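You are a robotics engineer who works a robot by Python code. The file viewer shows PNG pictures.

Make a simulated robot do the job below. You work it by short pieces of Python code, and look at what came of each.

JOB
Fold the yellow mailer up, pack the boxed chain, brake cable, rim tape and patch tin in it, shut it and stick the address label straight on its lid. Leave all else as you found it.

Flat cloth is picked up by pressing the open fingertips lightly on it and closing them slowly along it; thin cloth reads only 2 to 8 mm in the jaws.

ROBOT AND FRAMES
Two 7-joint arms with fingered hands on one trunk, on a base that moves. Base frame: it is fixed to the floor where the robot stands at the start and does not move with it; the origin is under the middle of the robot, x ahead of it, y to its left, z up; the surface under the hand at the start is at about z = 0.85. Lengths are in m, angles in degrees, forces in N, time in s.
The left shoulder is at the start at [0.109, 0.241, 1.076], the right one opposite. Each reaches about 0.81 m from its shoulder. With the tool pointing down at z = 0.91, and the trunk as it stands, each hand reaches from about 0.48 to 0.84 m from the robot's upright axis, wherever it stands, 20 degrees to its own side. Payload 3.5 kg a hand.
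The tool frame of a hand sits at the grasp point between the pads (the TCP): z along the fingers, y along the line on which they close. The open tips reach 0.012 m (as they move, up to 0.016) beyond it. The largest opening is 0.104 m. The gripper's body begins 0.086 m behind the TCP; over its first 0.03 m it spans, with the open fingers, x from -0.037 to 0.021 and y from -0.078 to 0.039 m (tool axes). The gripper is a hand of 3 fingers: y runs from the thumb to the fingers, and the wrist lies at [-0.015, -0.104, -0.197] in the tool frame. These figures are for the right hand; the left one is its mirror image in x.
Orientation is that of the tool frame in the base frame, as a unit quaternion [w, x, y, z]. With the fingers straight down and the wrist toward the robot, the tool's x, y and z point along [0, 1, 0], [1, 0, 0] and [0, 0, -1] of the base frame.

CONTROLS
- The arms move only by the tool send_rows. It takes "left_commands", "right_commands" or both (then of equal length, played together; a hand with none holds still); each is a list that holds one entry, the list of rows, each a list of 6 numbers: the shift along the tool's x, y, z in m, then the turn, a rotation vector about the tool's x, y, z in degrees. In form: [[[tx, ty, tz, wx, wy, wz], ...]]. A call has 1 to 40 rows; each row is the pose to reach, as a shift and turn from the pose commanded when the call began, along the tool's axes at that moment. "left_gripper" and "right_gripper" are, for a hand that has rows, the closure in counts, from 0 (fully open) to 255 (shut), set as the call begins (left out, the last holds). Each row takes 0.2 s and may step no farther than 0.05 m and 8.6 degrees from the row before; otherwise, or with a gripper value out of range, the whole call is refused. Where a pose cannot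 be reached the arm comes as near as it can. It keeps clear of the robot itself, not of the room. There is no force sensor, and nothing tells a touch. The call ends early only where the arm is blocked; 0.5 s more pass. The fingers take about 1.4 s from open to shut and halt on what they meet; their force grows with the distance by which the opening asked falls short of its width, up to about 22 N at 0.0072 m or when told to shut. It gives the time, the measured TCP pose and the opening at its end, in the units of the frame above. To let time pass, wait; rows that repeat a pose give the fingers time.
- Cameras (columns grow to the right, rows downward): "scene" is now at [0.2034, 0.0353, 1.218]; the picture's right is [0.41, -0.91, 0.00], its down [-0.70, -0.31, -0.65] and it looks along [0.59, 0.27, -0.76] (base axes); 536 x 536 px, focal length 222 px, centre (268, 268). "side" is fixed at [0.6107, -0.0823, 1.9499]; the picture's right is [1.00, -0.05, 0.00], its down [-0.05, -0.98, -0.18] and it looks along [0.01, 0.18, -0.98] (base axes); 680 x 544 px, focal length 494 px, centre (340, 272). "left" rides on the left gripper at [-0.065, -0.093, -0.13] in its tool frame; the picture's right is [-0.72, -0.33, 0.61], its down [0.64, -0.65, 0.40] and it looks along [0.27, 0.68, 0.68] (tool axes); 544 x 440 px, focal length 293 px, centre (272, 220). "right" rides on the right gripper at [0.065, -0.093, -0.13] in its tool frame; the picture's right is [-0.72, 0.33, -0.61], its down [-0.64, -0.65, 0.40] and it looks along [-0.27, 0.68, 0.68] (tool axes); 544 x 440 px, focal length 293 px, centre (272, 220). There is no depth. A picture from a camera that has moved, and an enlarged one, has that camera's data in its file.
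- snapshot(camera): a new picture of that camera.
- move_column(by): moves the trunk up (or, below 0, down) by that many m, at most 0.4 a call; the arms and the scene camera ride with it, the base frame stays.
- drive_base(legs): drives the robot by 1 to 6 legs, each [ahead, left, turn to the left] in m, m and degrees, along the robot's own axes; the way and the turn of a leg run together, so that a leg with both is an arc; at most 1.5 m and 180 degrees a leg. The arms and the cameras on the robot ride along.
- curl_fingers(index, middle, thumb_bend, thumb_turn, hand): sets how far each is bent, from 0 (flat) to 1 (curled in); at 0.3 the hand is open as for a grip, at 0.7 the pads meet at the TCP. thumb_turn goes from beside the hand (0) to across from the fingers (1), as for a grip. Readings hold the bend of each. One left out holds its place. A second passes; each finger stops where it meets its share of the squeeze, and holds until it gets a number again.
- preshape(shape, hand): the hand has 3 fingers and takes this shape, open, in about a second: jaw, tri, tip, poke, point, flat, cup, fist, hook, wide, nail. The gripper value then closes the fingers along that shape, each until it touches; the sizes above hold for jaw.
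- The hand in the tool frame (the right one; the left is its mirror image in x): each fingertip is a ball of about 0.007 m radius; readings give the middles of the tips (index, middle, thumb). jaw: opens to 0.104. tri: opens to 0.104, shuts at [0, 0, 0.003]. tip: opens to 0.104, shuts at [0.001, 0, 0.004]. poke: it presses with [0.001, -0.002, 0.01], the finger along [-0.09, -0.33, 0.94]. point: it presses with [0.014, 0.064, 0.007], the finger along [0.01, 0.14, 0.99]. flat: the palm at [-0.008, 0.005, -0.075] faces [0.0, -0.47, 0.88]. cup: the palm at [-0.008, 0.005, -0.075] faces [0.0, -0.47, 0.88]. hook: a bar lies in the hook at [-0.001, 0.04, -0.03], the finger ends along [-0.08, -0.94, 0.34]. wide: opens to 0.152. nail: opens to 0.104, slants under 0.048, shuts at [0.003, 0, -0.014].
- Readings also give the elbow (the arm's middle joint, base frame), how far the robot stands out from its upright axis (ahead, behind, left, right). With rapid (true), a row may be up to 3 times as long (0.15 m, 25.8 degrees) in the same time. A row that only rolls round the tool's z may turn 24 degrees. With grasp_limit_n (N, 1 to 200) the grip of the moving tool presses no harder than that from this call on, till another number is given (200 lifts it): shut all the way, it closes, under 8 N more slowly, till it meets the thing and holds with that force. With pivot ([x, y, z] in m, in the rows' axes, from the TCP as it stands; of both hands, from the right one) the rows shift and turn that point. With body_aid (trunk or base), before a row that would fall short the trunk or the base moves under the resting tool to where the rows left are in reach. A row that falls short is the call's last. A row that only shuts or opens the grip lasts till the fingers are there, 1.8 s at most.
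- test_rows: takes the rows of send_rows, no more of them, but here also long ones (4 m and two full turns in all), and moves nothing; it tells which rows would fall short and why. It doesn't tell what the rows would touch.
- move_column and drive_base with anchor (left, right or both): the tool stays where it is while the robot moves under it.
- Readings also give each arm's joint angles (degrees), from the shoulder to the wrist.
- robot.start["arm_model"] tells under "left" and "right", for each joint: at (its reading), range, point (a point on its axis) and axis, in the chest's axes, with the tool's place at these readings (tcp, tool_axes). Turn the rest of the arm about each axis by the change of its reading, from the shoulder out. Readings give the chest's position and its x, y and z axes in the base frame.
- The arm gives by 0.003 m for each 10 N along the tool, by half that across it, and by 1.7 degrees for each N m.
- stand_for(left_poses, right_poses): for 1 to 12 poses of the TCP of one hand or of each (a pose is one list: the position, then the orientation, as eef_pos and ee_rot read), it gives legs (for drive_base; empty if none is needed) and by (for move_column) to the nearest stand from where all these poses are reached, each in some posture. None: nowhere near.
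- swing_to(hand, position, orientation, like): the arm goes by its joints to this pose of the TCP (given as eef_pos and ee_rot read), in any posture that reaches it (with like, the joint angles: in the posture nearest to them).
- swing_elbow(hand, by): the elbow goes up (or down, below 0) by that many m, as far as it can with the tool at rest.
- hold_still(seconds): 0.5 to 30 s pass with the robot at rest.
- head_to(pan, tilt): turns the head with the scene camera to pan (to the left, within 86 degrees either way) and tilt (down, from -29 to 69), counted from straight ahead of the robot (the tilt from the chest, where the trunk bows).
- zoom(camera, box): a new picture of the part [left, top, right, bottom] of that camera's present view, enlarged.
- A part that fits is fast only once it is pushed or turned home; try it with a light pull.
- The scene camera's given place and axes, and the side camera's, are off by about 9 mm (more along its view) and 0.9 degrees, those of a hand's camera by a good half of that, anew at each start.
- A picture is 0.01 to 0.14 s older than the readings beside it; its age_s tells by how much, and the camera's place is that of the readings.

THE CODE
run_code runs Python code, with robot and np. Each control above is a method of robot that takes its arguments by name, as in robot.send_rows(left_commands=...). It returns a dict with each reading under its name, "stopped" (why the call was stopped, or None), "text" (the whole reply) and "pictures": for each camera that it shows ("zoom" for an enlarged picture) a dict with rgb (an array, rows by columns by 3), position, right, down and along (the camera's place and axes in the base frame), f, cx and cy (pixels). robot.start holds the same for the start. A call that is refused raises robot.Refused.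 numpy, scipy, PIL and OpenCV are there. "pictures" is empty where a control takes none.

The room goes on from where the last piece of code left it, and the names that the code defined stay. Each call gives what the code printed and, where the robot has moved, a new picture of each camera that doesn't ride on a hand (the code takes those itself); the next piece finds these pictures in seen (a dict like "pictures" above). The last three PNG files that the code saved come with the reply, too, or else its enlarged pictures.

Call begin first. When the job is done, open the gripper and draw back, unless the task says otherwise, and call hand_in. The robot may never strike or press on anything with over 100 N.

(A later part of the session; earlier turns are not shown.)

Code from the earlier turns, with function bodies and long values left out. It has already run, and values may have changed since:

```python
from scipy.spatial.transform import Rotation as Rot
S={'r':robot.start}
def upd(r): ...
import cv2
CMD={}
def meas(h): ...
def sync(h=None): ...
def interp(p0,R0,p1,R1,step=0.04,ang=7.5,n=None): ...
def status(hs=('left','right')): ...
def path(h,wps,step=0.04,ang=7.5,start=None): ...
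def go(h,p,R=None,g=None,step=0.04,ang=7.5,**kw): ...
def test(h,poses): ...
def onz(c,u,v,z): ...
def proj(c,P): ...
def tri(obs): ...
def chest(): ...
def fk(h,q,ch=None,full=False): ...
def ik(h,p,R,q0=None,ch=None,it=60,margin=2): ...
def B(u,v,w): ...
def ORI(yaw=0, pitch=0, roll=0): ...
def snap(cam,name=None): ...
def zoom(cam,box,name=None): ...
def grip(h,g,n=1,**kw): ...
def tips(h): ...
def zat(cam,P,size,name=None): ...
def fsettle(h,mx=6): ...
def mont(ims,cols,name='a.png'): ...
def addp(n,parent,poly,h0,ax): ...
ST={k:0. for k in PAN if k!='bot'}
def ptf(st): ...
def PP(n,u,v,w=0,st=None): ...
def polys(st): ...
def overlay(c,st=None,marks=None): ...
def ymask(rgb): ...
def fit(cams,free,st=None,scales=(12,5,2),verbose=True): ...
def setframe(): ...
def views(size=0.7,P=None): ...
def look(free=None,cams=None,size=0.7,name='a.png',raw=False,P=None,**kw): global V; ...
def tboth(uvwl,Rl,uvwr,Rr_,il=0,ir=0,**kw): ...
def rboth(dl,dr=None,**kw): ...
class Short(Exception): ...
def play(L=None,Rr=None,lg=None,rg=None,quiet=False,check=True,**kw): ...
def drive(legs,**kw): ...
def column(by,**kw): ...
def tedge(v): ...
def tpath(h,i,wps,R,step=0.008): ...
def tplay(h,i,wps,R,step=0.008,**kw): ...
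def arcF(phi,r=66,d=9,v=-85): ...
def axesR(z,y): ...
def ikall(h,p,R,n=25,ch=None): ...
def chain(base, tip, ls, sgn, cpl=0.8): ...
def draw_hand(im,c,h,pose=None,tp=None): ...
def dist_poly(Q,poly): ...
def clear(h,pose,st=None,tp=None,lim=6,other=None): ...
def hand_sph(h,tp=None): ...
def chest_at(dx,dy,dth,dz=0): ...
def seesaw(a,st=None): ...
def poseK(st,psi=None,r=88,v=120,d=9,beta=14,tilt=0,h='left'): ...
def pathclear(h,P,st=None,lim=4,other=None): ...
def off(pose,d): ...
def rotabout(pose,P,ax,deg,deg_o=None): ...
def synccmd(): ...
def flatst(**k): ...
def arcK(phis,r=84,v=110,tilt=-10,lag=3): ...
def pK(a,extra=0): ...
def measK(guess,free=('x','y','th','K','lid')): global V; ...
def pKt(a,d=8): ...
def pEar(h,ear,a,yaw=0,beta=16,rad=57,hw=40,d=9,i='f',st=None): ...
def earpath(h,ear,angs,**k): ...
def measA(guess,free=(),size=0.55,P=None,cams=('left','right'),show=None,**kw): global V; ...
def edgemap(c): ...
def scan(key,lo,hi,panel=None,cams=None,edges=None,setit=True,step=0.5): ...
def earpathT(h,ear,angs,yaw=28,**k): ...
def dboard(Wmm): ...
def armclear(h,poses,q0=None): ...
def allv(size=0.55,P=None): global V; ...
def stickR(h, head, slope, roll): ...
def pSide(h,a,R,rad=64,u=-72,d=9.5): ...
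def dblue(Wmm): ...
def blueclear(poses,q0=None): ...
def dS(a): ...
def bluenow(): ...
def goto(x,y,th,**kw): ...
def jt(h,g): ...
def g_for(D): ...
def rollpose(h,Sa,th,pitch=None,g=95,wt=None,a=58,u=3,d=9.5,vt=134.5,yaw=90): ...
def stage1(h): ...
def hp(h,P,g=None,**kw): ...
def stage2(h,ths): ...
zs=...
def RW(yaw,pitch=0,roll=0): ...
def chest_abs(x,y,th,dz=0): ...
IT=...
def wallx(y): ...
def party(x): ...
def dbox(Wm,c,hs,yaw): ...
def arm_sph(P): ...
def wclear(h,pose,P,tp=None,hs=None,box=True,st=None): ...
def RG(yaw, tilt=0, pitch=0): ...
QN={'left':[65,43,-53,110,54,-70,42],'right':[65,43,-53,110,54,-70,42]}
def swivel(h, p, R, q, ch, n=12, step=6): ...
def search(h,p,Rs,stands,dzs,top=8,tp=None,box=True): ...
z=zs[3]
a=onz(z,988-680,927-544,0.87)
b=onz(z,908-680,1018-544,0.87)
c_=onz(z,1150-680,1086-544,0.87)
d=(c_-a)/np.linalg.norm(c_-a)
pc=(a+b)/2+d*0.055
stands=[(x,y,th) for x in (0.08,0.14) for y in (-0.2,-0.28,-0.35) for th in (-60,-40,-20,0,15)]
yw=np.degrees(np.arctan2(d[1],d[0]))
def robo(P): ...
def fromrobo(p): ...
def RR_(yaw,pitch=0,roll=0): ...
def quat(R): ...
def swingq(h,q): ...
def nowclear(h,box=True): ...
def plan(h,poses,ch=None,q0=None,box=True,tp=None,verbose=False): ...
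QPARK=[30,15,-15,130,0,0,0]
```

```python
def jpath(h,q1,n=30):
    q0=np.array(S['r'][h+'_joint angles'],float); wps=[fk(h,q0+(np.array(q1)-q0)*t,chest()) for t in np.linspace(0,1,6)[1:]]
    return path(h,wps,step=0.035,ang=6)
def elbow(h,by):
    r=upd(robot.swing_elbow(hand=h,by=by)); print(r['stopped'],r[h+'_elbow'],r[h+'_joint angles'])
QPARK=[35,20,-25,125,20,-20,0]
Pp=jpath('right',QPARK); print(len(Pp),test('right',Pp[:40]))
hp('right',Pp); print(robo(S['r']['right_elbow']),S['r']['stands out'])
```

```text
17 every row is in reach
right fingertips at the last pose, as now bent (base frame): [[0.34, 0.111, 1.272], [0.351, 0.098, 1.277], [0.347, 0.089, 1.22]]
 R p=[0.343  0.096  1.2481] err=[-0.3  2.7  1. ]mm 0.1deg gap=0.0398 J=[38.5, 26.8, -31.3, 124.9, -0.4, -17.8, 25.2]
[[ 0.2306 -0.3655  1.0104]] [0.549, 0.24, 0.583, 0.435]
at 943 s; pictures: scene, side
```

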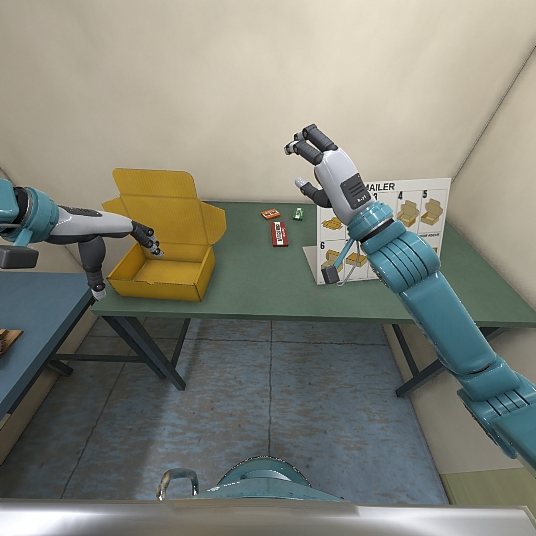

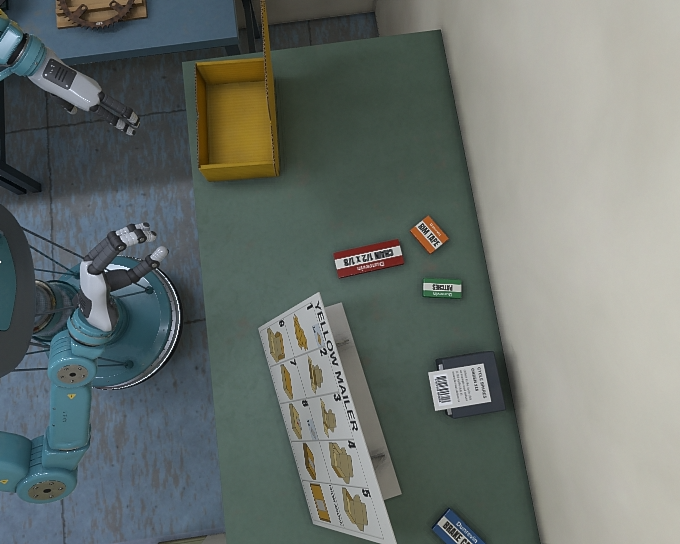

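```python
go('right',fromrobo([0.52,-0.16,1.29]),Rot.from_euler('z',-15,degrees=True).as_matrix()@CMD['right'][1]); print(robo(S['r']['right_elbow']),S['r']['stands out'])
def search0(h,p,Rs,stands,dzs,top=8,tp=None,box=True):
    hs=hand_sph(h,tp); out=[]
    for key,R in Rs.items():
        for s_ in stands:
            for dz in dzs:
                ch=chest_abs(*s_,dz); q,ep,er,P=ik(h,p,R,QN[h],ch,it=60)
                if ep+er>1 or q[3]<40: continue
                c=wclear(h,(p,R),P,hs=hs,box=box); out.append((min(c.values()),key,s_,dz,c,np.round(q),np.round(P[3],2)))
    out.sort(key=lambda o:-o[0])
    for o in out[:top]: print(*o)
    return out
stands=[(x,y,th) for x in (0.03,0.07,0.11) for y in (-0.15,-0.1,-0.05) for th in (-20,-10,0,6)]
o=search0('left',np.r_[IT['chain'][0],0.865],{t:RG(-80.5,t) for t in (0,15,25)},stands,[-0.03,0.03,0.1],top=10,tp=jt('left',60))
```

```text
R p=[ 0.3433 -0.0122  1.2921] err=[-0.2  3.3  2.1]mm 0.2deg gap=0.0398 J=[35.7, 36.5, -18.3, 136.5, -0.7, -32.9, 29.1]
[[ 0.208  -0.4129  1.0277]] [0.537, 0.24, 0.583, 0.484]
41 0 (0.11, -0.15, -20) 0.1 {'board': 164, 'wall': 207, 'part': 661, 'disp': 178, 'table': 78, 'box': 41} [ 37.  60. -50.  56. 117. -58. -92.] [0.43 0.25 1.19]
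38 0 (0.11, -0.15, -10) 0.1 {'board': 153, 'wall': 207, 'part': 686, 'disp': 178, 'table': 78, 'box': 38} [ 51.  42. -54.  42. 106. -66. -93.] [0.42 0.23 1.17]
33 0 (0.07, -0.1, -20) 0.1 {'board': 165, 'wall': 207, 'part': 693, 'disp': 178, 'table': 78, 'box': 33} [ 46.  49. -51.  46. 110. -61. -89.] [0.42 0.25 1.18]
29 15 (0.03, -0.15, -20) 0.1 {'board': 148, 'wall': 241, 'part': 670, 'disp': 182, 'table': 74, 'box': 29} [  43.   52.  -48.   43.  115.  -52. -105.] [0.38 0.22 1.18]
27 0 (0.11, -0.1, -20) 0.1 {'board': 173, 'wall': 207, 'part': 693, 'disp': 178, 'table': 78, 'box': 27} [ 38.  58. -52.  64. 113. -53. -83.] [0.44 0.3  1.19]
27 15 (0.11, -0.15, -20) 0.1 {'board': 158, 'wall': 241, 'part': 661, 'disp': 182, 'table': 74, 'box': 27} [ 28.  69. -53.  74. 123. -34. -98.] [0.4  0.29 1.22]
24 0 (0.07, -0.05, -20) 0.1 {'board': 173, 'wall': 207, 'part': 693, 'disp': 178, 'table': 78, 'box': 24} [ 47.  47. -53.  52. 106. -57. -81.] [0.43 0.29 1.17]
24 0 (0.11, -0.1, -10) 0.1 {'board': 170, 'wall': 207, 'part': 693, 'disp': 178, 'table': 78, 'box': 24} [ 51.  41. -56.  50. 104. -61. -84.] [0.42 0.27 1.17]
22 15 (0.07, -0.15, -20) 0.1 {'board': 157, 'wall': 241, 'part': 665, 'disp': 182, 'table': 74, 'box': 22} [  34.   61.  -50.   61.  119.  -43. -100.] [0.38 0.26 1.19]
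20 15 (0.07, -0.15, -10) 0.1 {'board': 154, 'wall': 241, 'part': 691, 'disp': 182, 'table': 74, 'box': 20} [ 48.  45. -54.  49. 107. -51. -99.] [0.37 0.24 1.17]
at 946 s; pictures: scene, side
```

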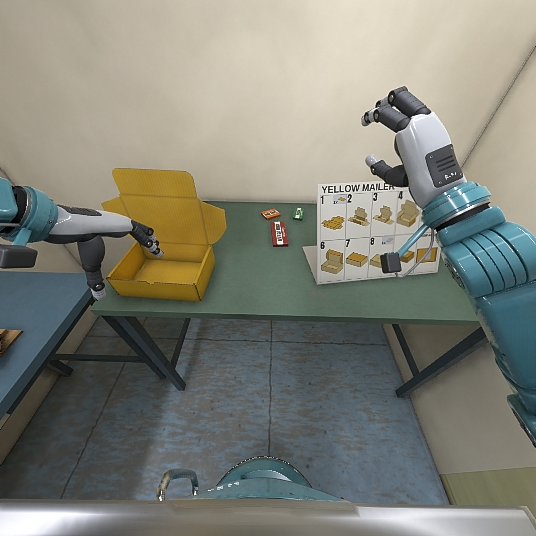

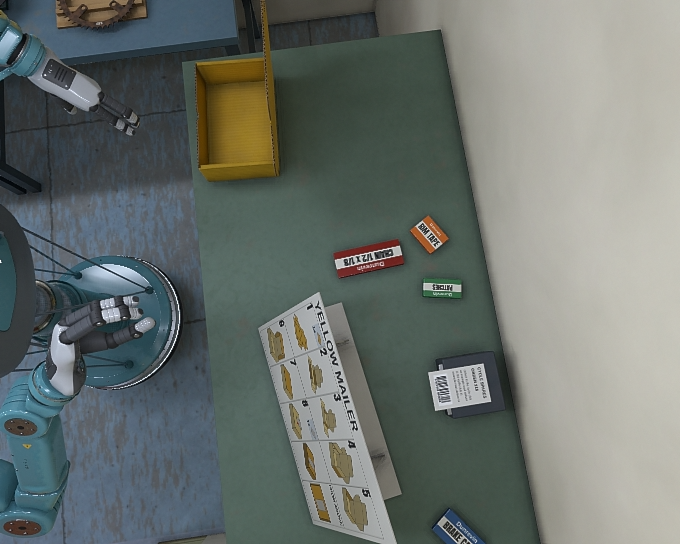

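```python
elbow('right',-0.06); print(robo(S['r']['right_elbow']),S['r']['stands out'])
column(0.10)
go('left',fromrobo([0.58,0.22,1.16]),RR_(-55),g=0); print(robo(S['r']['left_elbow']),S['r']['stands out'])
for st_ in [(-0.1,-0.05,-10),(0,-0.1,-10),(0.09,-0.12,-10)]:
    ch=chest_abs(*st_)
    for h in ('left','right'):
        p_,R_,P,ax=fk(h,np.array(S['r'][h+'_joint angles'],float),ch,True); print(st_,h,wclear(h,(p_,R_),P))
```

```text
None [0.0463, -0.1746, 0.9713] [30.4, 9.2, -2.2, 136.5, 29.7, -40.7, -19.5]
[[ 0.2078 -0.2872  0.9713]] [0.537, 0.24, 0.583, 0.341]
chest [-0.1702, 0.0891, 1.3333] None
 L p=[0.3643 0.3683 1.1614] err=[ 0.9 -0.4  1.4]mm 0.3deg gap=0.0976 J=[70.3, 34.8, -42.3, 73.3, 78.6, -82.7, -28.4]
[[0.2849 0.3965 1.2538]] [0.637, 0.24, 0.472, 0.405]
(-0.1, -0.05, -10) left {'board': 48, 'wall': 400, 'part': 645, 'disp': 336, 'table': 344, 'box': 187}
(-0.1, -0.05, -10) right {'board': 357, 'wall': 583, 'part': 219, 'disp': 592, 'table': 339, 'box': 644}
(0, -0.1, -10) left {'board': 47, 'wall': 304, 'part': 584, 'disp': 256, 'table': 342, 'box': 162}
(0, -0.1, -10) right {'board': 301, 'wall': 488, 'part': 157, 'disp': 535, 'table': 268, 'box': 654}
(0.09, -0.12, -10) left {'board': 99, 'wall': 216, 'part': 554, 'disp': 212, 'table': 342, 'box': 126}
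(0.09, -0.12, -10) right {'board': 260, 'wall': 400, 'part': 127, 'disp': 491, 'table': 217, 'box': 654}
at 953 s; pictures: scene, side
```

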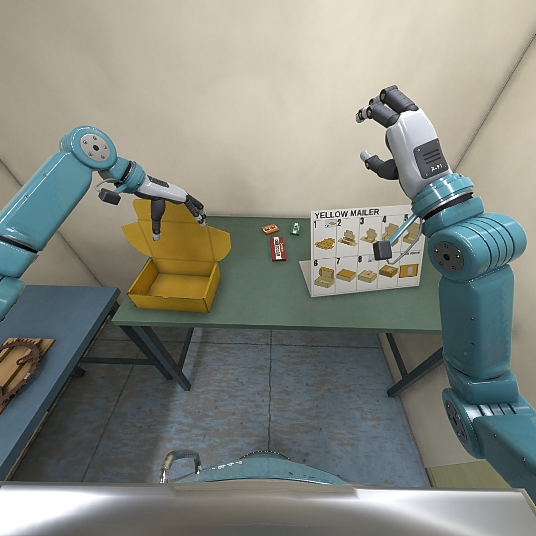

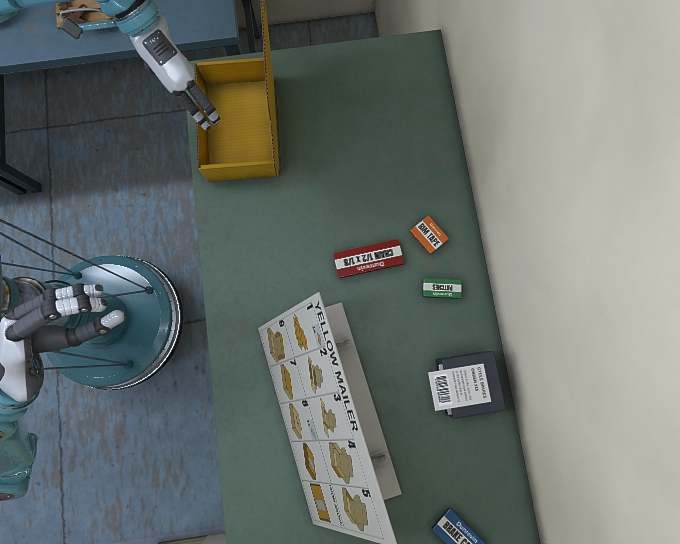

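```python
go('left',fromrobo([0.56,0.27,1.21]),RR_(-55))
goto(-0.17,-0.09,-10)
goto(0.085,-0.12,-10)
for h in ('left','right'): print(h,nowclear(h))
c=snap('left'); c2=snap('scene'); mont([c,c2],2,'a.png')
```

```text
L p=[0.3374 0.4169 1.2116] err=[-0.9  0.5  1.6]mm 0.3deg gap=0.0976 J=[73.4, 41.2, -38.5, 75.6, 83.1, -89.5, -29.5]
base [-0.1635, -0.0989, -10.0] None stands [0.617, 0.24, 0.5, 0.405]
base [0.0783, -0.1141, -10.1] None stands [0.617, 0.24, 0.499, 0.405]
left ({'board': 133, 'wall': 233, 'part': 618, 'disp': 279, 'table': 364, 'box': 120}, array([0.422, 0.257, 1.275]))
right ({'board': 264, 'wall': 411, 'part': 137, 'disp': 494, 'table': 223, 'box': 649}, array([ 0.211, -0.485,  1.093]))
at 960 s; pictures: scene, side, a.png
```

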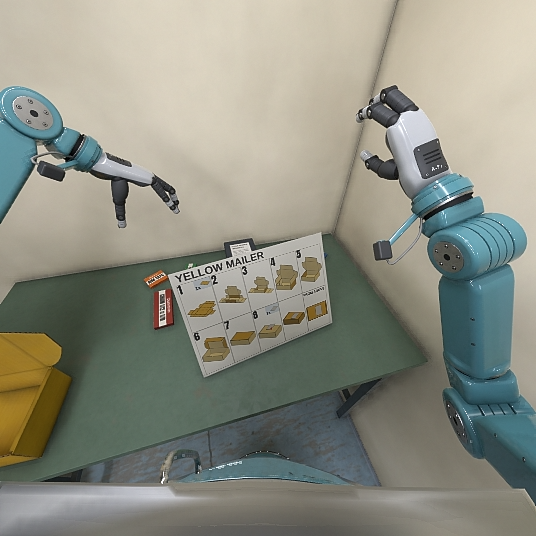

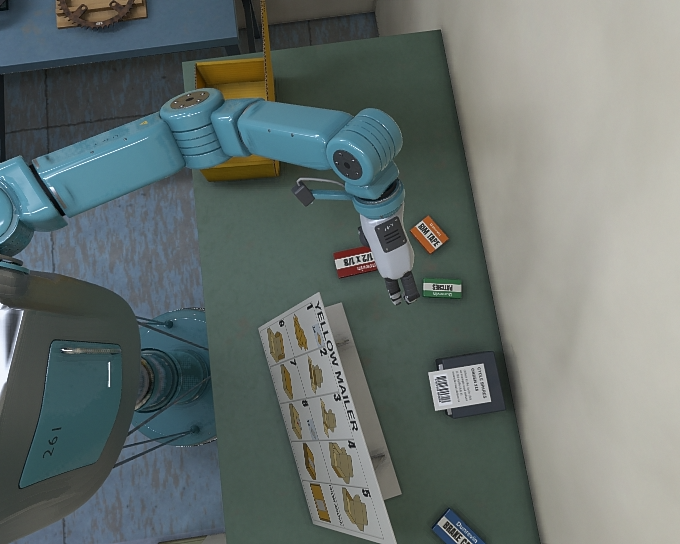

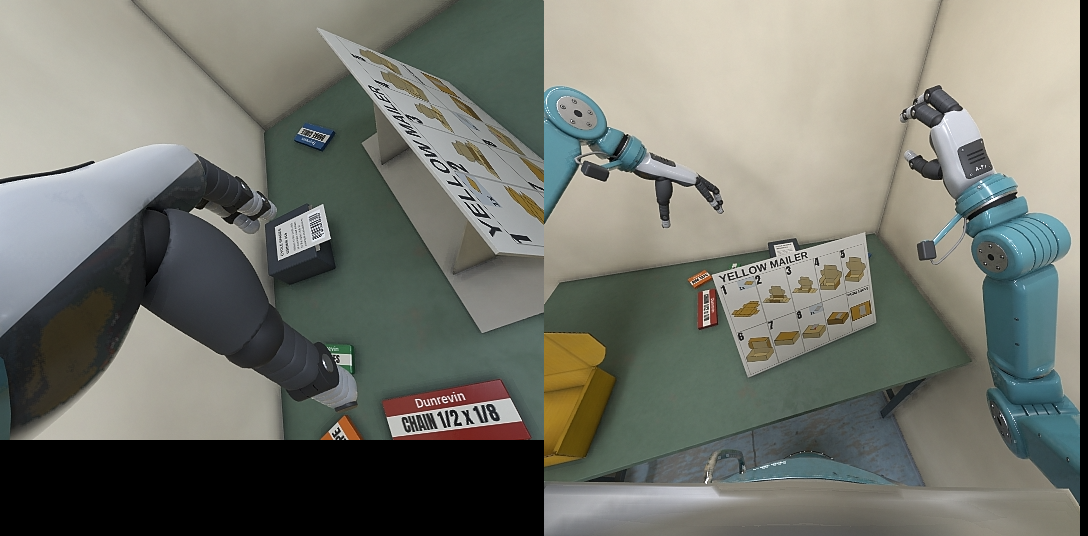

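```python
zc=zoom('left',[280,105,350,162]); zd=zoom('left',[245,190,365,287]); zb=zoom('scene',[190,280,340,385]); zl=zat('side',np.array([0.86,-0.15,0.92]),0.22)
mont([zc,zd,zb,zl],2,'a.png')
```

```text
at 962 s; pictures: a.png
```

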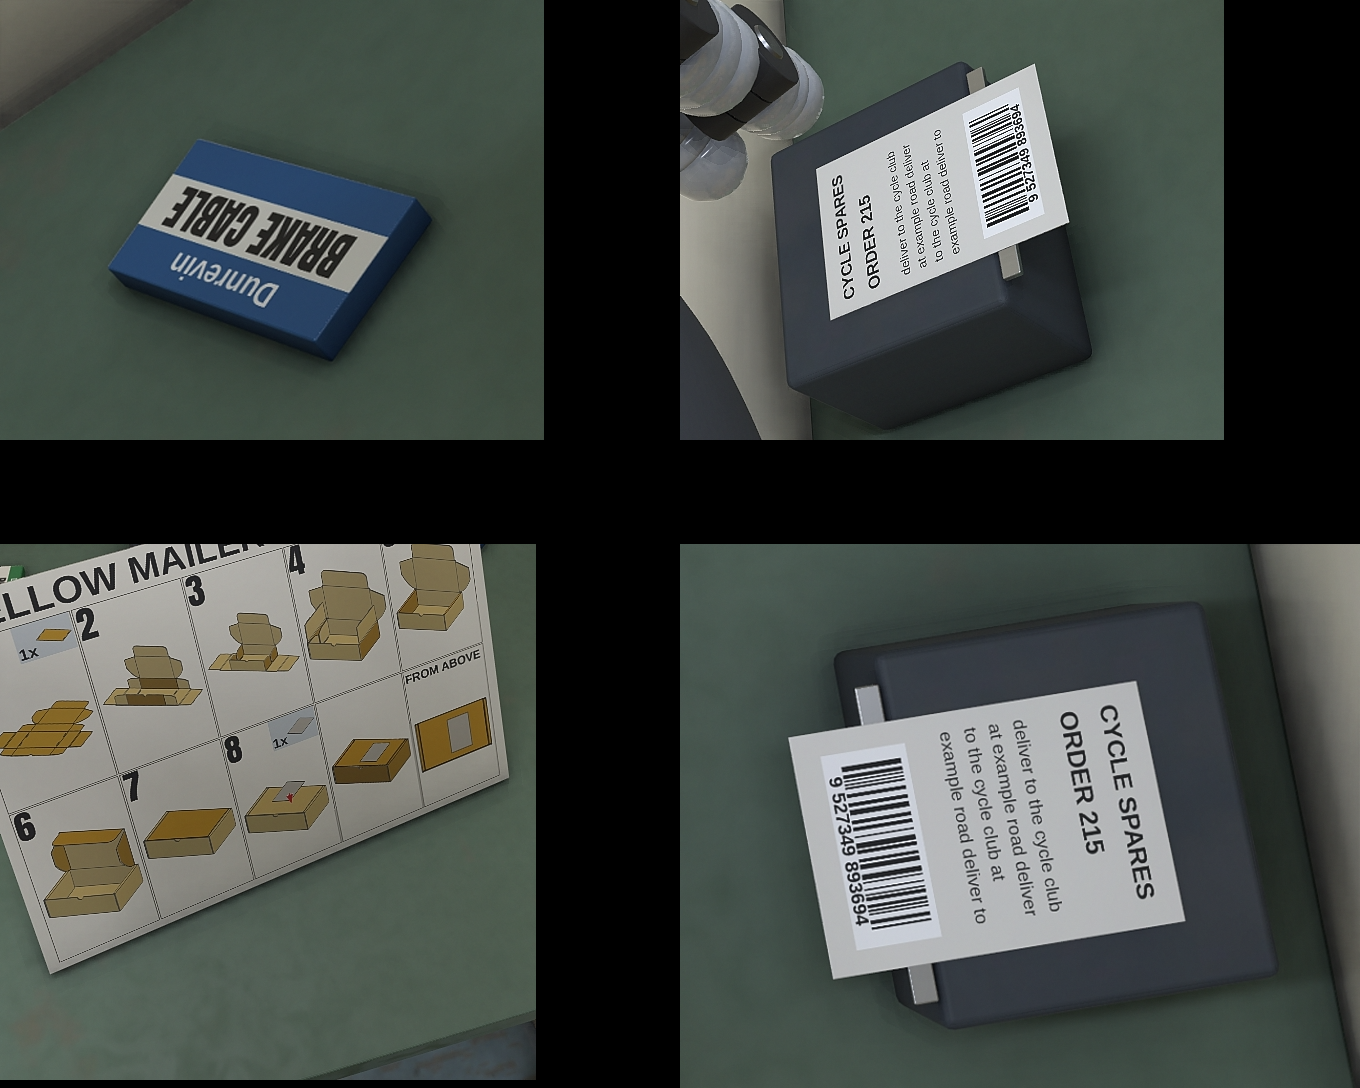

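```python
lab_s=[(789,737),(833,979),(1185,921),(1136,681)]   # near-left, near-right, far-right, far-left
lab_l=[(1069,223),(1034,64),(816,168),(830,320)]
LAB=[]
for a,b in zip(lab_s,lab_l):
    P,e=tri([(zl,a[0]-680,a[1]-544),(zd,b[0]-680,b[1])]); LAB.append(P); print(P,e)
LAB=np.array(LAB); print([np.linalg.norm(LAB[i]-LAB[(i+1)%4]) for i in range(4)])
for a,b in [((877,657),(1008,303)),((950,1027),(965,62)),((1277,972),(771,152)),((1200,603),(788,388)),((835,652),(1092,355)),((856,687),(1022,277))]:
    print('disp',*tri([(zl,a[0]-680,a[1]-544),(zd,b[0]-680,b[1])]))
# cable
for a,b in [((988-680,927-544),(318,342)),((908-680,1018-544),(415,197)),((981-680,920-544),(332,361))]: print('cable',*tri([(zs[3],*a),(zc,*b)]))
for zt in (0.865,0.87):
    P=np.array([onz(zc,u,v,zt) for u,v in [(318,342),(415,197),(198,139),(109,270)]]); print(P.mean(0),[round(np.linalg.norm(P[i]-P[(i+1)%4]),4) for i in range(4)],np.degrees(np.arctan2(*(P[3]-P[0]+P[2]-P[1])[1::-1])))
pch=np.r_[IT['chain'][0],0.865]; Rch=RG(-80.5)
Pa=path('left',[(pch+[0,0.02,0.30],Rch),(pch+[0,0,0.10],Rch)]); Pb=interp(*Pa[-1],pch,Rch,0.02,5)
print(plan('left',Pa+Pb),test('left',Pa+Pb))
```

```text
[ 0.7852 -0.1209  0.9201] [array([-1.4,  0.8]), array([-1. ,  0.7])]
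[ 0.7932 -0.1972  0.9213] [array([-1.2,  0.6]), array([-0.8,  0.5])]
[ 0.907  -0.1847  0.9224] [array([-1.4,  1.1]), array([-0.9,  0.7])]
[ 0.8992 -0.1084  0.9216] [array([-0.6,  0.5]), array([-0.4,  0.3])]
[np.float64(0.07673552665658077), np.float64(0.11458382703989484), np.float64(0.076712830296324), np.float64(0.1147013772197465)]
disp [ 0.8166 -0.0969  0.9158] [array([-1.5,  1.1]), array([-1.1,  0.9])]
disp [ 0.8296 -0.2148  0.9164] [array([-3.2,  2. ]), array([-2.1,  1.6])]
disp [ 0.9344 -0.2021  0.9225] [array([-2.4,  2. ]), array([-1.4,  1.3])]
disp [ 0.9235 -0.0843  0.9188] [array([-0. , -0.1]), array([ 0. , -0.2])]
disp [ 0.8153 -0.0957  0.8486] [array([-2.4,  1.7]), array([-1.8,  1.5])]
disp [ 0.8091 -0.1061  0.9163] [array([-0.9,  0.6]), array([-0.6,  0.5])]
cable [ 0.8197 -0.4037  0.8547] [array([-3.2,  1.4]), array([-4.1,  2.9])]
cable [ 0.7798 -0.4385  0.8592] [array([-3.9,  1.4]), array([-5.1,  3.5])]
cable [ 0.8193 -0.4031  0.8453] [array([-1.7,  0.8]), array([-2.2,  1.5])]
[ 0.8322 -0.4519  0.865 ] [np.float64(0.0542), np.float64(0.1084), np.float64(0.0547), np.float64(0.1091)] -45.95132718558008
[ 0.8296 -0.446   0.87  ] [np.float64(0.0536), np.float64(0.1073), np.float64(0.0541), np.float64(0.108)] -45.95132718558009
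({'board': 107, 'wall': 205, 'part': 648, 'disp': 175, 'table': 78, 'box': 54}, np.float64(13.2), array([  62.,   22.,  -38.,    4.,   89.,  -70., -108.]), array([0.41, 0.19, 1.18])) left hand would fall short: row 13, 14 (row 13: the arm is stretched; short by 0.014 m and 0.0 degrees; the last pose is in reach with the trunk moved by -0.1 m; with body_aid the robot looks for a place from which the rows are in reach)
left fingertips at the last pose, as now bent (base frame): [[0.685, 0.075, 0.863], [0.702, 0.076, 0.862], [0.671, 0.191, 0.865]]
at 964 s; pictures: scene, side
```

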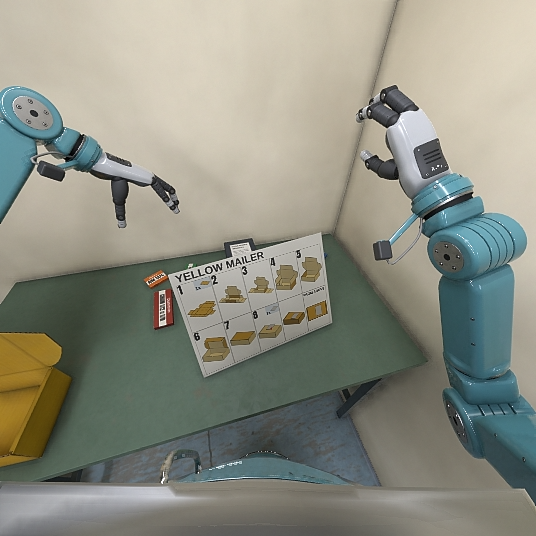

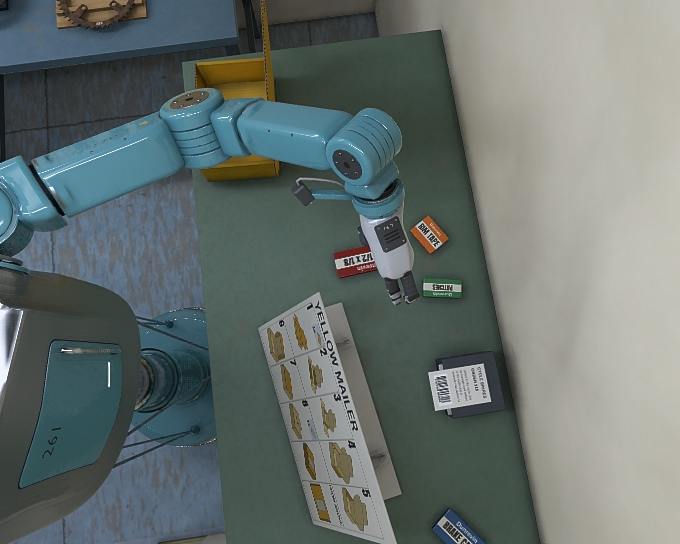

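```python
CH={}
def notech(): 
    c,R=chest(); CH[round(float(c[2]),3)]=(robo(c)[0].round(4),round(float(np.degrees(np.arcsin(-R[2,0]))),2))
notech(); column(-0.04); notech(); drive([[0.02,0,0]]); print(CH)
Pa=path('left',[(pch+[0,0.02,0.28],Rch),(pch+[0,0,0.09],Rch)]); Pb=interp(*Pa[-1],pch,Rch,0.02,5)
print(plan('left',Pa+Pb),test('left',Pa+Pb))
```

```text
chest [0.1033, -0.1182, 1.2941] None
base [0.0974, -0.1181, -10.0] None stands [0.616, 0.24, 0.486, 0.423]
{1.334: (array([0.0202, 0.0008, 1.3337]), 2.8), 1.294: (array([0.025 , 0.0004, 1.2941]), 3.86)}
({'board': 108, 'wall': 205, 'part': 645, 'disp': 175, 'table': 78, 'box': 15}, np.float64(0.1), array([ 48.,  33., -28.,  43.,  80., -76., -86.]), array([0.41, 0.23, 1.12])) every row is in reach
left fingertips at the last pose, as now bent (base frame): [[0.684, 0.076, 0.862], [0.701, 0.077, 0.861], [0.671, 0.192, 0.864]]
at 969 s; pictures: scene, side
```

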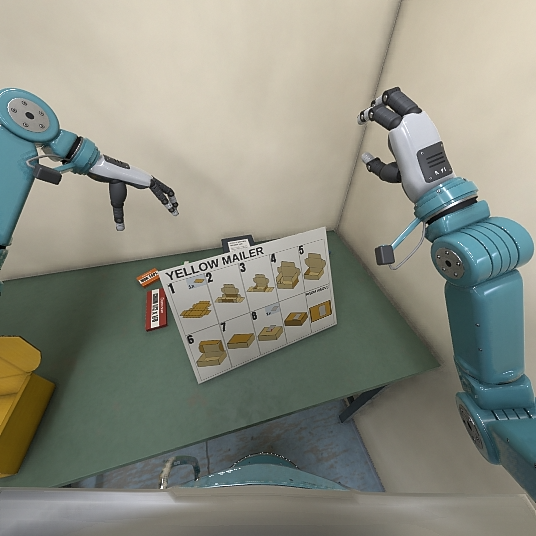

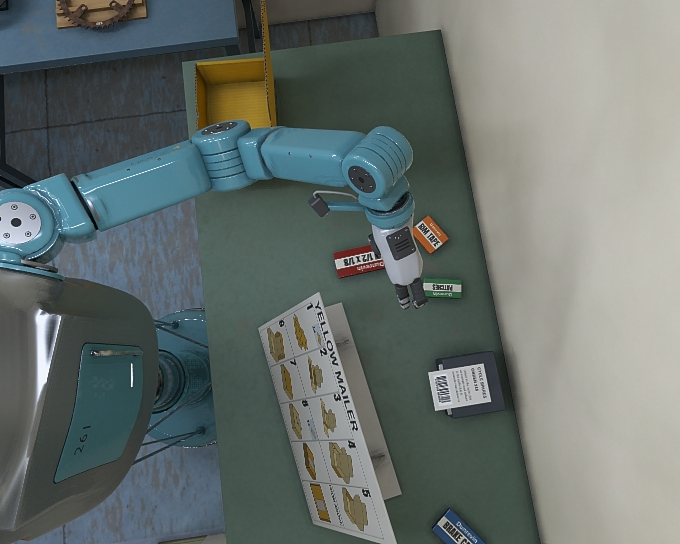

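```python
go('left',pch+[0,0.02,0.28],Rch); go('left',pch+[0,0,0.17],Rch); print(nowclear('left'))
elbow('left',0.05); print(nowclear('left'))
go('left',pch+[0,0,0.09],Rch); print(nowclear('left'))
c=snap('left'); im=c['rgb'].copy()
def rect(ctr,yaw,L,Wd,z):
    a=np.radians(yaw); e=np.array([np.cos(a),np.sin(a)]); f=np.array([-e[1],e[0]])
    return np.array([np.r_[ctr[:2]+e*L/2*i+f*Wd/2*j,z] for i,j in ((1,1),(1,-1),(-1,-1),(-1,1))])
def drawpoly(c,im,P,col=(255,0,255),sc=1):
    uv=np.array([proj(c,p_) for p_ in P]); cv2.polylines(im,[np.round((uv*sc+(sc-1)/2)*16).astype(np.int32)],True,col,1,cv2.LINE_AA,4)
def showit(cs,items,sc=1.5,name='a.png',cols=2):
    ims=[]
    for c in cs:
        im=cv2.resize(c['rgb'],None,fx=sc,fy=sc,interpolation=cv2.INTER_CUBIC)
        for ctr,yaw,L,Wd,z in items: drawpoly(c,im,rect(ctr,yaw,L,Wd,z),sc=sc); drawpoly(c,im,rect(ctr,yaw,L,Wd,0.85),(0,255,255),sc=sc)
        ims.append(im)
    mont(ims,cols,name)
showit([c,zat('scene',pch,0.3)],[(pch,9.5,0.149,0.0573,0.87)])
```

```text
L p=[0.6793 0.1522 1.1451] err=[-1.8 -0.6  0.1]mm 0.2deg gap=0.0976 J=[67.7, 44.9, -24.8, 66.4, 85.5, -103.6, -57.3]
 L p=[0.6805 0.1316 1.0349] err=[-0.6 -1.2 -0.1]mm 0.2deg gap=0.0976 J=[54.0, 43.1, -24.7, 68.2, 82.9, -92.1, -62.6]
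({'board': 106, 'wall': 208, 'part': 688, 'disp': 197, 'table': 248, 'box': 55}, array([0.407, 0.274, 1.168]))
None [0.407, 0.3045, 1.2161] [66.3, 53.0, -54.3, 68.1, 102.6, -78.1, -63.2]
({'board': 106, 'wall': 208, 'part': 689, 'disp': 198, 'table': 249, 'box': 54}, array([0.406, 0.304, 1.217]))
 L p=[0.6811 0.1317 0.9552] err=[ 0.  -1.1  0.2]mm 0.2deg gap=0.0976 J=[58.8, 48.8, -54.0, 61.0, 101.4, -72.0, -71.4]
({'board': 130, 'wall': 207, 'part': 688, 'disp': 175, 'table': 168, 'box': 41}, array([0.405, 0.289, 1.184]))
at 976 s; pictures: scene, side, a.png
```

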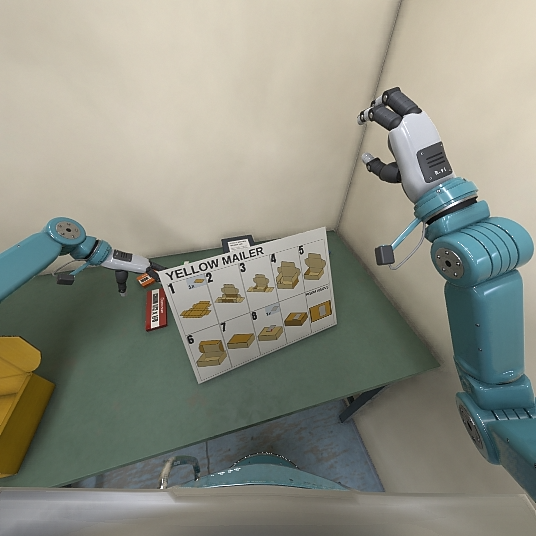

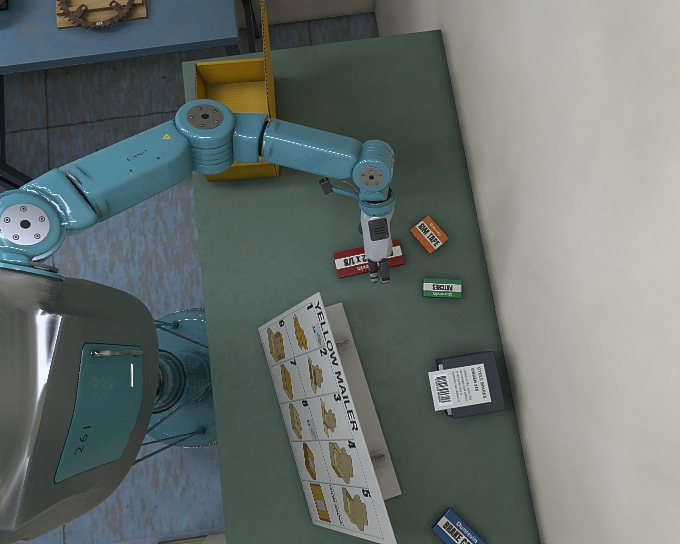

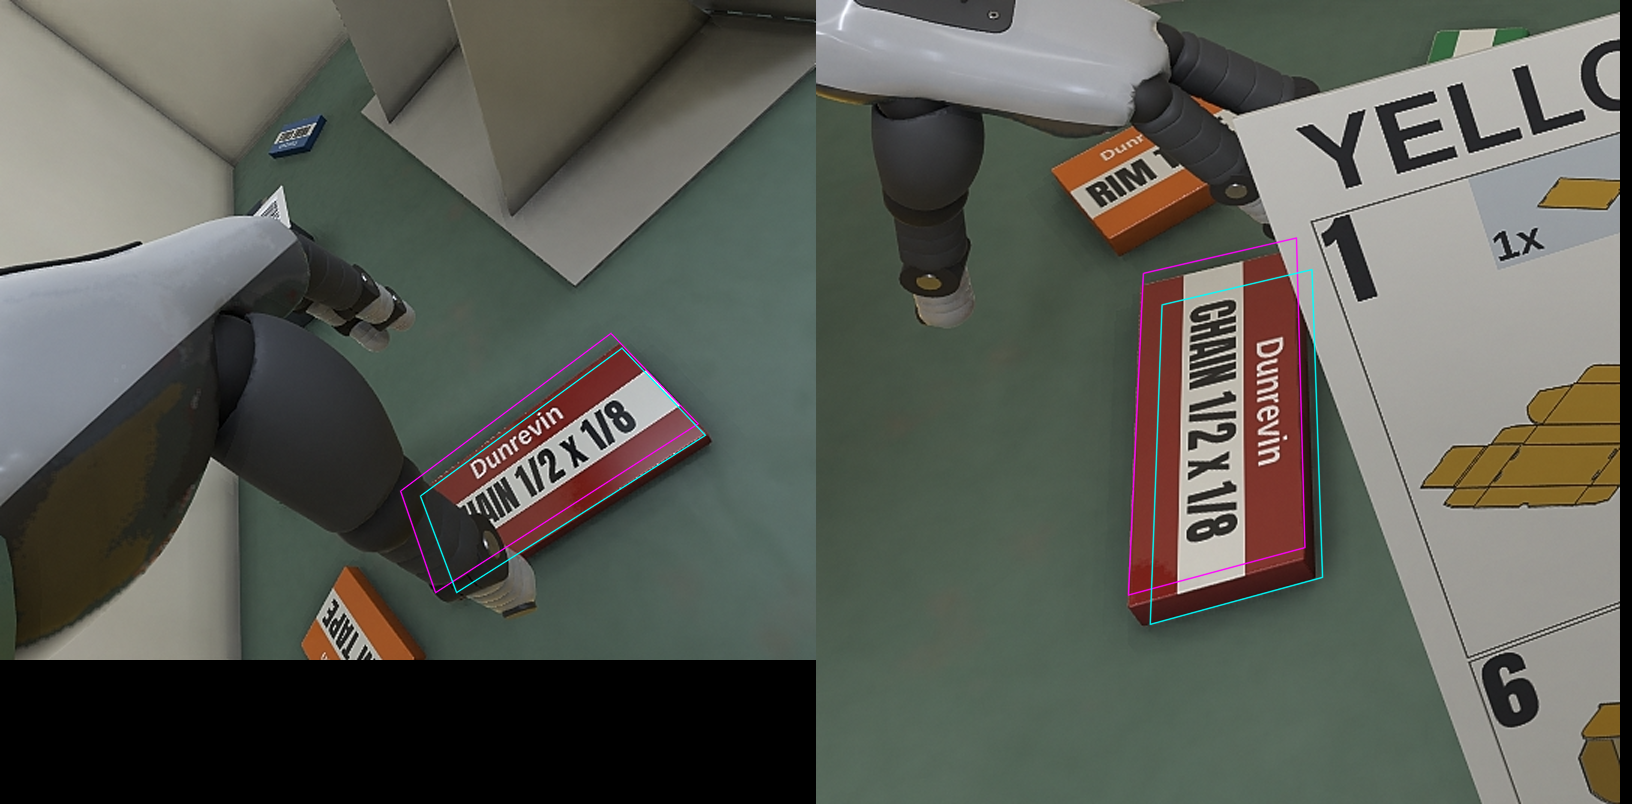

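```python
for zt in (0.862,0.865):
    a=onz(c,621/1.5,343/1.5,zt); b=onz(c,709/1.5,434/1.5,zt); print(a,b,np.linalg.norm(a-b),(a+b)/2+0.0745*np.array([np.cos(np.radians(9.5)),np.sin(np.radians(9.5)),0]))
pch=np.array([0.679,0.137,0.8625])
P=path('left',[(pch+[0,0,0.04],Rch)],step=0.02); print(plan('left',P+[(pch,Rch)]))
hp('left',P,g=30); print(nowclear('left'))
go('left',pch,Rch,step=0.008); print(nowclear('left'),tips('left'))
mont([snap('left'),zat('scene',pch,0.3)],2,'a.png')
```

```text
[0.6109 0.096  0.862 ] [0.6015 0.1524 0.862 ] 0.05712880914839606 [0.6797 0.1365 0.862 ]
[0.6109 0.0976 0.865 ] [0.6015 0.1532 0.865 ] 0.05636084687942685 [0.6797 0.1377 0.865 ]
({'board': 139, 'wall': 207, 'part': 690, 'disp': 176, 'table': 76, 'box': 16}, np.float64(0.0), array([ 54.,  40., -54.,  43., 103., -67., -87.]), array([0.41, 0.25, 1.15]))
 L p=[0.6789 0.1371 0.9028] err=[-0.1  0.1  0.3]mm 0.2deg gap=0.0941 J=[54.9, 45.0, -53.2, 53.2, 101.3, -69.1, -78.8]
({'board': 156, 'wall': 209, 'part': 696, 'disp': 182, 'table': 116, 'box': 32}, array([0.405, 0.274, 1.163]))
 L p=[0.6789 0.1372 0.8627] err=[-0.1  0.2  0.2]mm 0.2deg gap=0.0932 J=[54.3, 40.5, -55.0, 43.6, 103.3, -66.9, -86.2]
({'board': 168, 'wall': 209, 'part': 696, 'disp': 182, 'table': 76, 'box': 16}, array([0.411, 0.253, 1.151])) [[0.6812 0.089  0.8569]
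 [0.6983 0.0869 0.8584]
 [0.6699 0.1908 0.8597]]
at 980 s; pictures: scene, side, a.png
```

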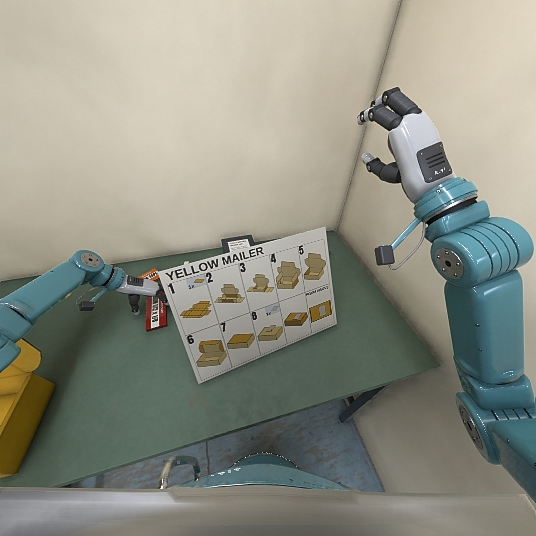

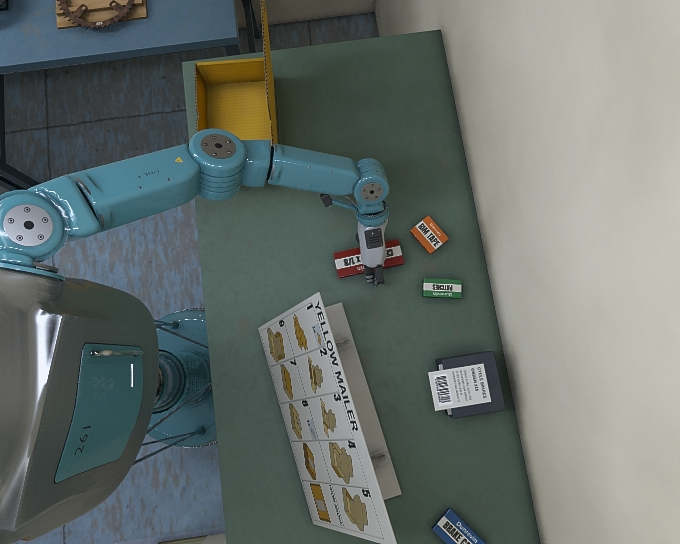

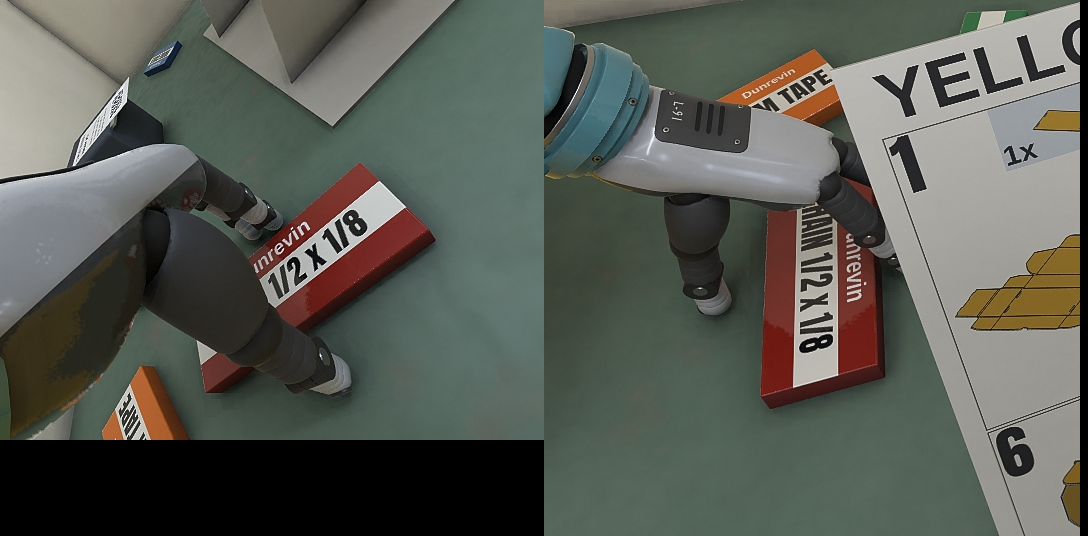

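```python
grip('left',110,2); fsettle('left'); status(['left'])
grip('left',170,2,grasp_limit_n=18); fsettle('left'); status(['left']); print(tips('left'))
go('left',pch+[0,0,0.03],Rch,step=0.005); print(tips('left'))
mont([snap('left'),zat('scene',pch,0.3)],2,'a.png')
```

```text
L p=[0.6788 0.1369 0.8627] err=[-0.2 -0.1  0.2]mm 0.2deg gap=0.0602 J=[54.3, 40.5, -55.1, 43.7, 103.3, -66.8, -86.1]
 L p=[0.6789 0.1371 0.8626] err=[-0.1  0.1  0.1]mm 0.2deg gap=0.0506 J=[54.3, 40.5, -55.0, 43.7, 103.3, -66.8, -86.2]
[[0.679  0.1037 0.859 ]
 [0.6949 0.1054 0.8581]
 [0.6729 0.1702 0.8598]]
 L p=[0.6795 0.1379 0.8916] err=[ 0.5  0.9 -0.9]mm 0.2deg gap=0.0506 J=[55.0, 44.1, -54.6, 50.9, 102.4, -68.2, -80.7]
[[0.6795 0.104  0.8883]
 [0.6955 0.1062 0.8871]
 [0.6743 0.1702 0.8888]]
at 986 s; pictures: scene, side, a.png
```

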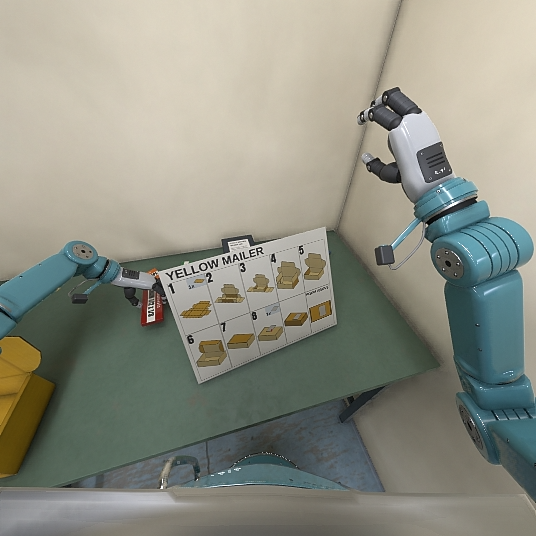

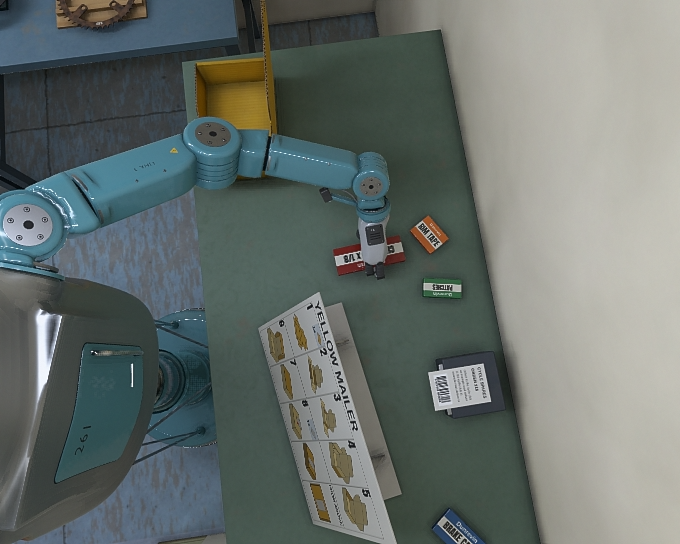

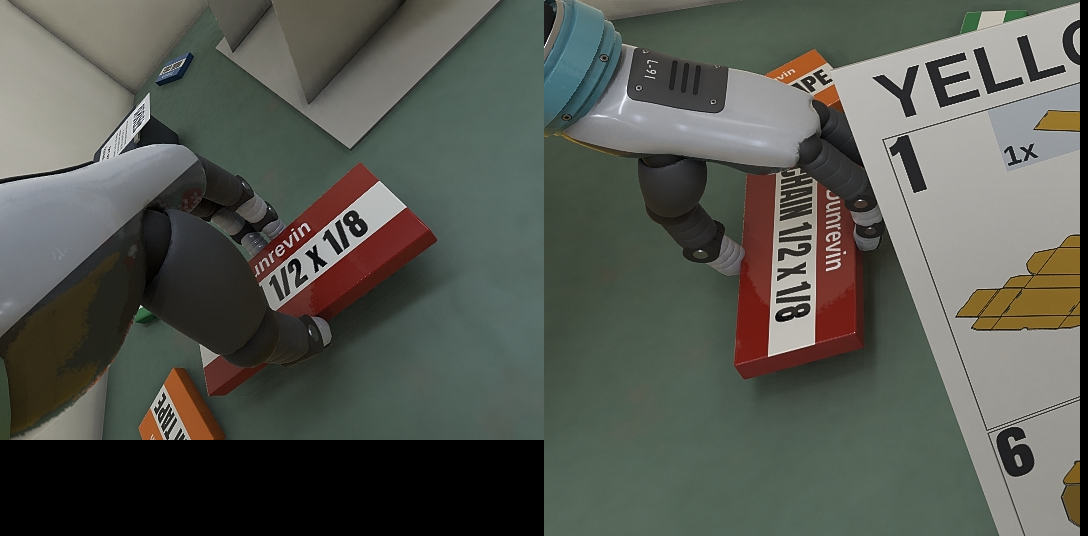

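```python
def drivecheck(stands,box=True):
    for st_ in stands:
        ch=chest_abs(*st_); out=[]
        for h in ('left','right'):
            p_,R_,P,ax=fk(h,np.array(S['r'][h+'_joint angles'],float),ch,True); c=wclear(h,(p_,R_),P,box=box); k=min(c,key=c.get); out.append((h,np.round(p_,2),k,c[k]))
        print(np.round(st_,3),out)
P=path('left',[(pch+[0,0,0.12],Rch),(np.array([0.66,0.16,1.06]),RG(-70)),(np.array([0.56,0.16,1.06]),RG(-40))],step=0.02,ang=4); print(plan('left',P),test('left',P))
hp('left',P); print(nowclear('left'))
drivecheck([(0.097-t*0.19,-0.118+t*0.03,-10) for t in (0.3,0.6,1)]+[(-0.093,-0.09,-3),(-0.093,-0.09,3)]+[(-0.093,y,3) for y in (0,0.1,0.2)])
```

```text
({'board': 85, 'wall': 208, 'part': 703, 'disp': 188, 'table': 124, 'box': 36}, np.float64(0.0), array([ 51.,  90., -54., 122.,  84., -47.,   3.]), array([0.27, 0.4 , 1.29])) every row is in reach
left fingertips at the last pose, as now bent (base frame): [[0.582, 0.134, 1.056], [0.593, 0.147, 1.056], [0.534, 0.181, 1.057]]
 L p=[0.559  0.1589 1.0587] err=[-1.  -1.1 -1.3]mm 0.4deg gap=0.0506 J=[50.1, 89.9, -53.3, 121.9, 84.3, -47.2, 2.8]
({'board': 84, 'wall': 328, 'part': 727, 'disp': 311, 'table': 272, 'box': 90}, array([0.267, 0.405, 1.288]))
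[  0.04   -0.109 -10.   ] [('left', array([0.5 , 0.17, 1.06]), 'box', 83), ('right', array([ 0.52, -0.35,  1.35]), 'part', 132)]
[ -0.017  -0.1   -10.   ] [('left', array([0.45, 0.18, 1.06]), 'box', 109), ('right', array([ 0.47, -0.34,  1.35]), 'part', 147)]
[ -0.093  -0.088 -10.   ] [('left', array([0.37, 0.19, 1.06]), 'box', 137), ('right', array([ 0.39, -0.33,  1.35]), 'part', 168)]
[-0.093 -0.09  -3.   ] [('left', array([0.33, 0.24, 1.06]), 'box', 128), ('right', array([ 0.42, -0.27,  1.35]), 'part', 179)]
[-0.093 -0.09   3.   ] [('left', array([0.3 , 0.29, 1.06]), 'box', 125), ('right', array([ 0.43, -0.22,  1.35]), 'part', 196)]
[-0.093  0.     3.   ] [('left', array([0.3 , 0.38, 1.06]), 'box', 117), ('right', array([ 0.43, -0.13,  1.35]), 'table', 243)]
[-0.093  0.1    3.   ] [('left', array([0.3 , 0.48, 1.06]), 'box', 119), ('right', array([ 0.43, -0.03,  1.35]), 'table', 236)]
[-0.093  0.2    3.   ] [('left', array([0.3 , 0.58, 1.06]), 'box', 115), ('right', array([0.43, 0.07, 1.35]), 'table', 230)]
at 990 s; pictures: scene, side
```

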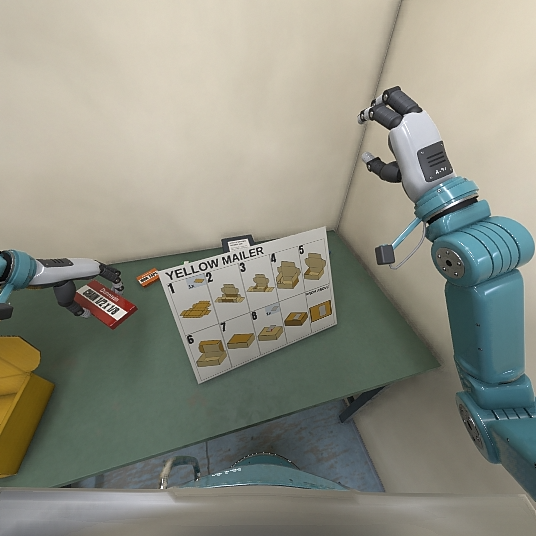

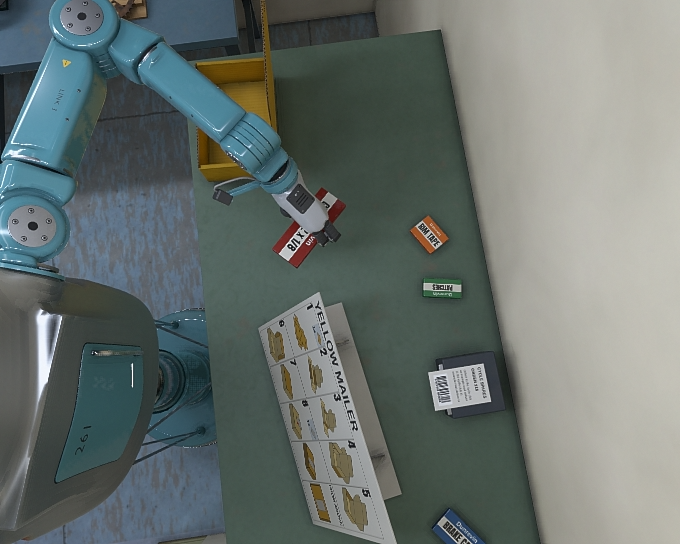

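```python
drive([[-0.19,0,0]]); drive([[-0.03,0.13,0]]); goto(-0.09,0.17,-3)
print(nowclear('left'))
P=path('left',[(B(-10,0,190),ORI(0))],step=0.02,ang=4); print(plan('left',P),test('left',P)); hp('left',P)
upd(robot.head_to(pan=25,tilt=45))
V=[zat('side',B(0,0,60),0.45),zat('scene',B(0,0,80),0.5),snap('left')]; mont([overlay(v) for v in V],2,'a.png')
```

```text
base [-0.0904, -0.0829, -10.0] None stands [0.537, 0.24, 0.606, 0.423]
base [-0.097, 0.047, -10.1] None stands [0.537, 0.24, 0.606, 0.423]
base [-0.0911, 0.1721, -3.2] None stands [0.537, 0.24, 0.606, 0.423]
({'board': 473, 'wall': 519, 'part': 1049, 'disp': 707, 'table': 272, 'box': 103}, array([0.012, 0.71 , 1.289]))
({'board': 436, 'wall': 462, 'part': 999, 'disp': 651, 'table': 253, 'box': 45}, np.float64(0.0), array([ 53.,  68., -54., 123.,  46., -75.,  58.]), array([0.09, 0.68, 1.22])) every row is in reach
left fingertips at the last pose, as now bent (base frame): [[0.425, 0.457, 1.037], [0.424, 0.473, 1.037], [0.358, 0.459, 1.038]]
 L p=[0.3918 0.462  1.0398] err=[ 1.6  0.8 -0.2]mm 0.4deg gap=0.0506 J=[52.6, 68.0, -53.0, 122.6, 46.3, -74.5, 57.2]
at 1000 s; pictures: scene, side, a.png
```

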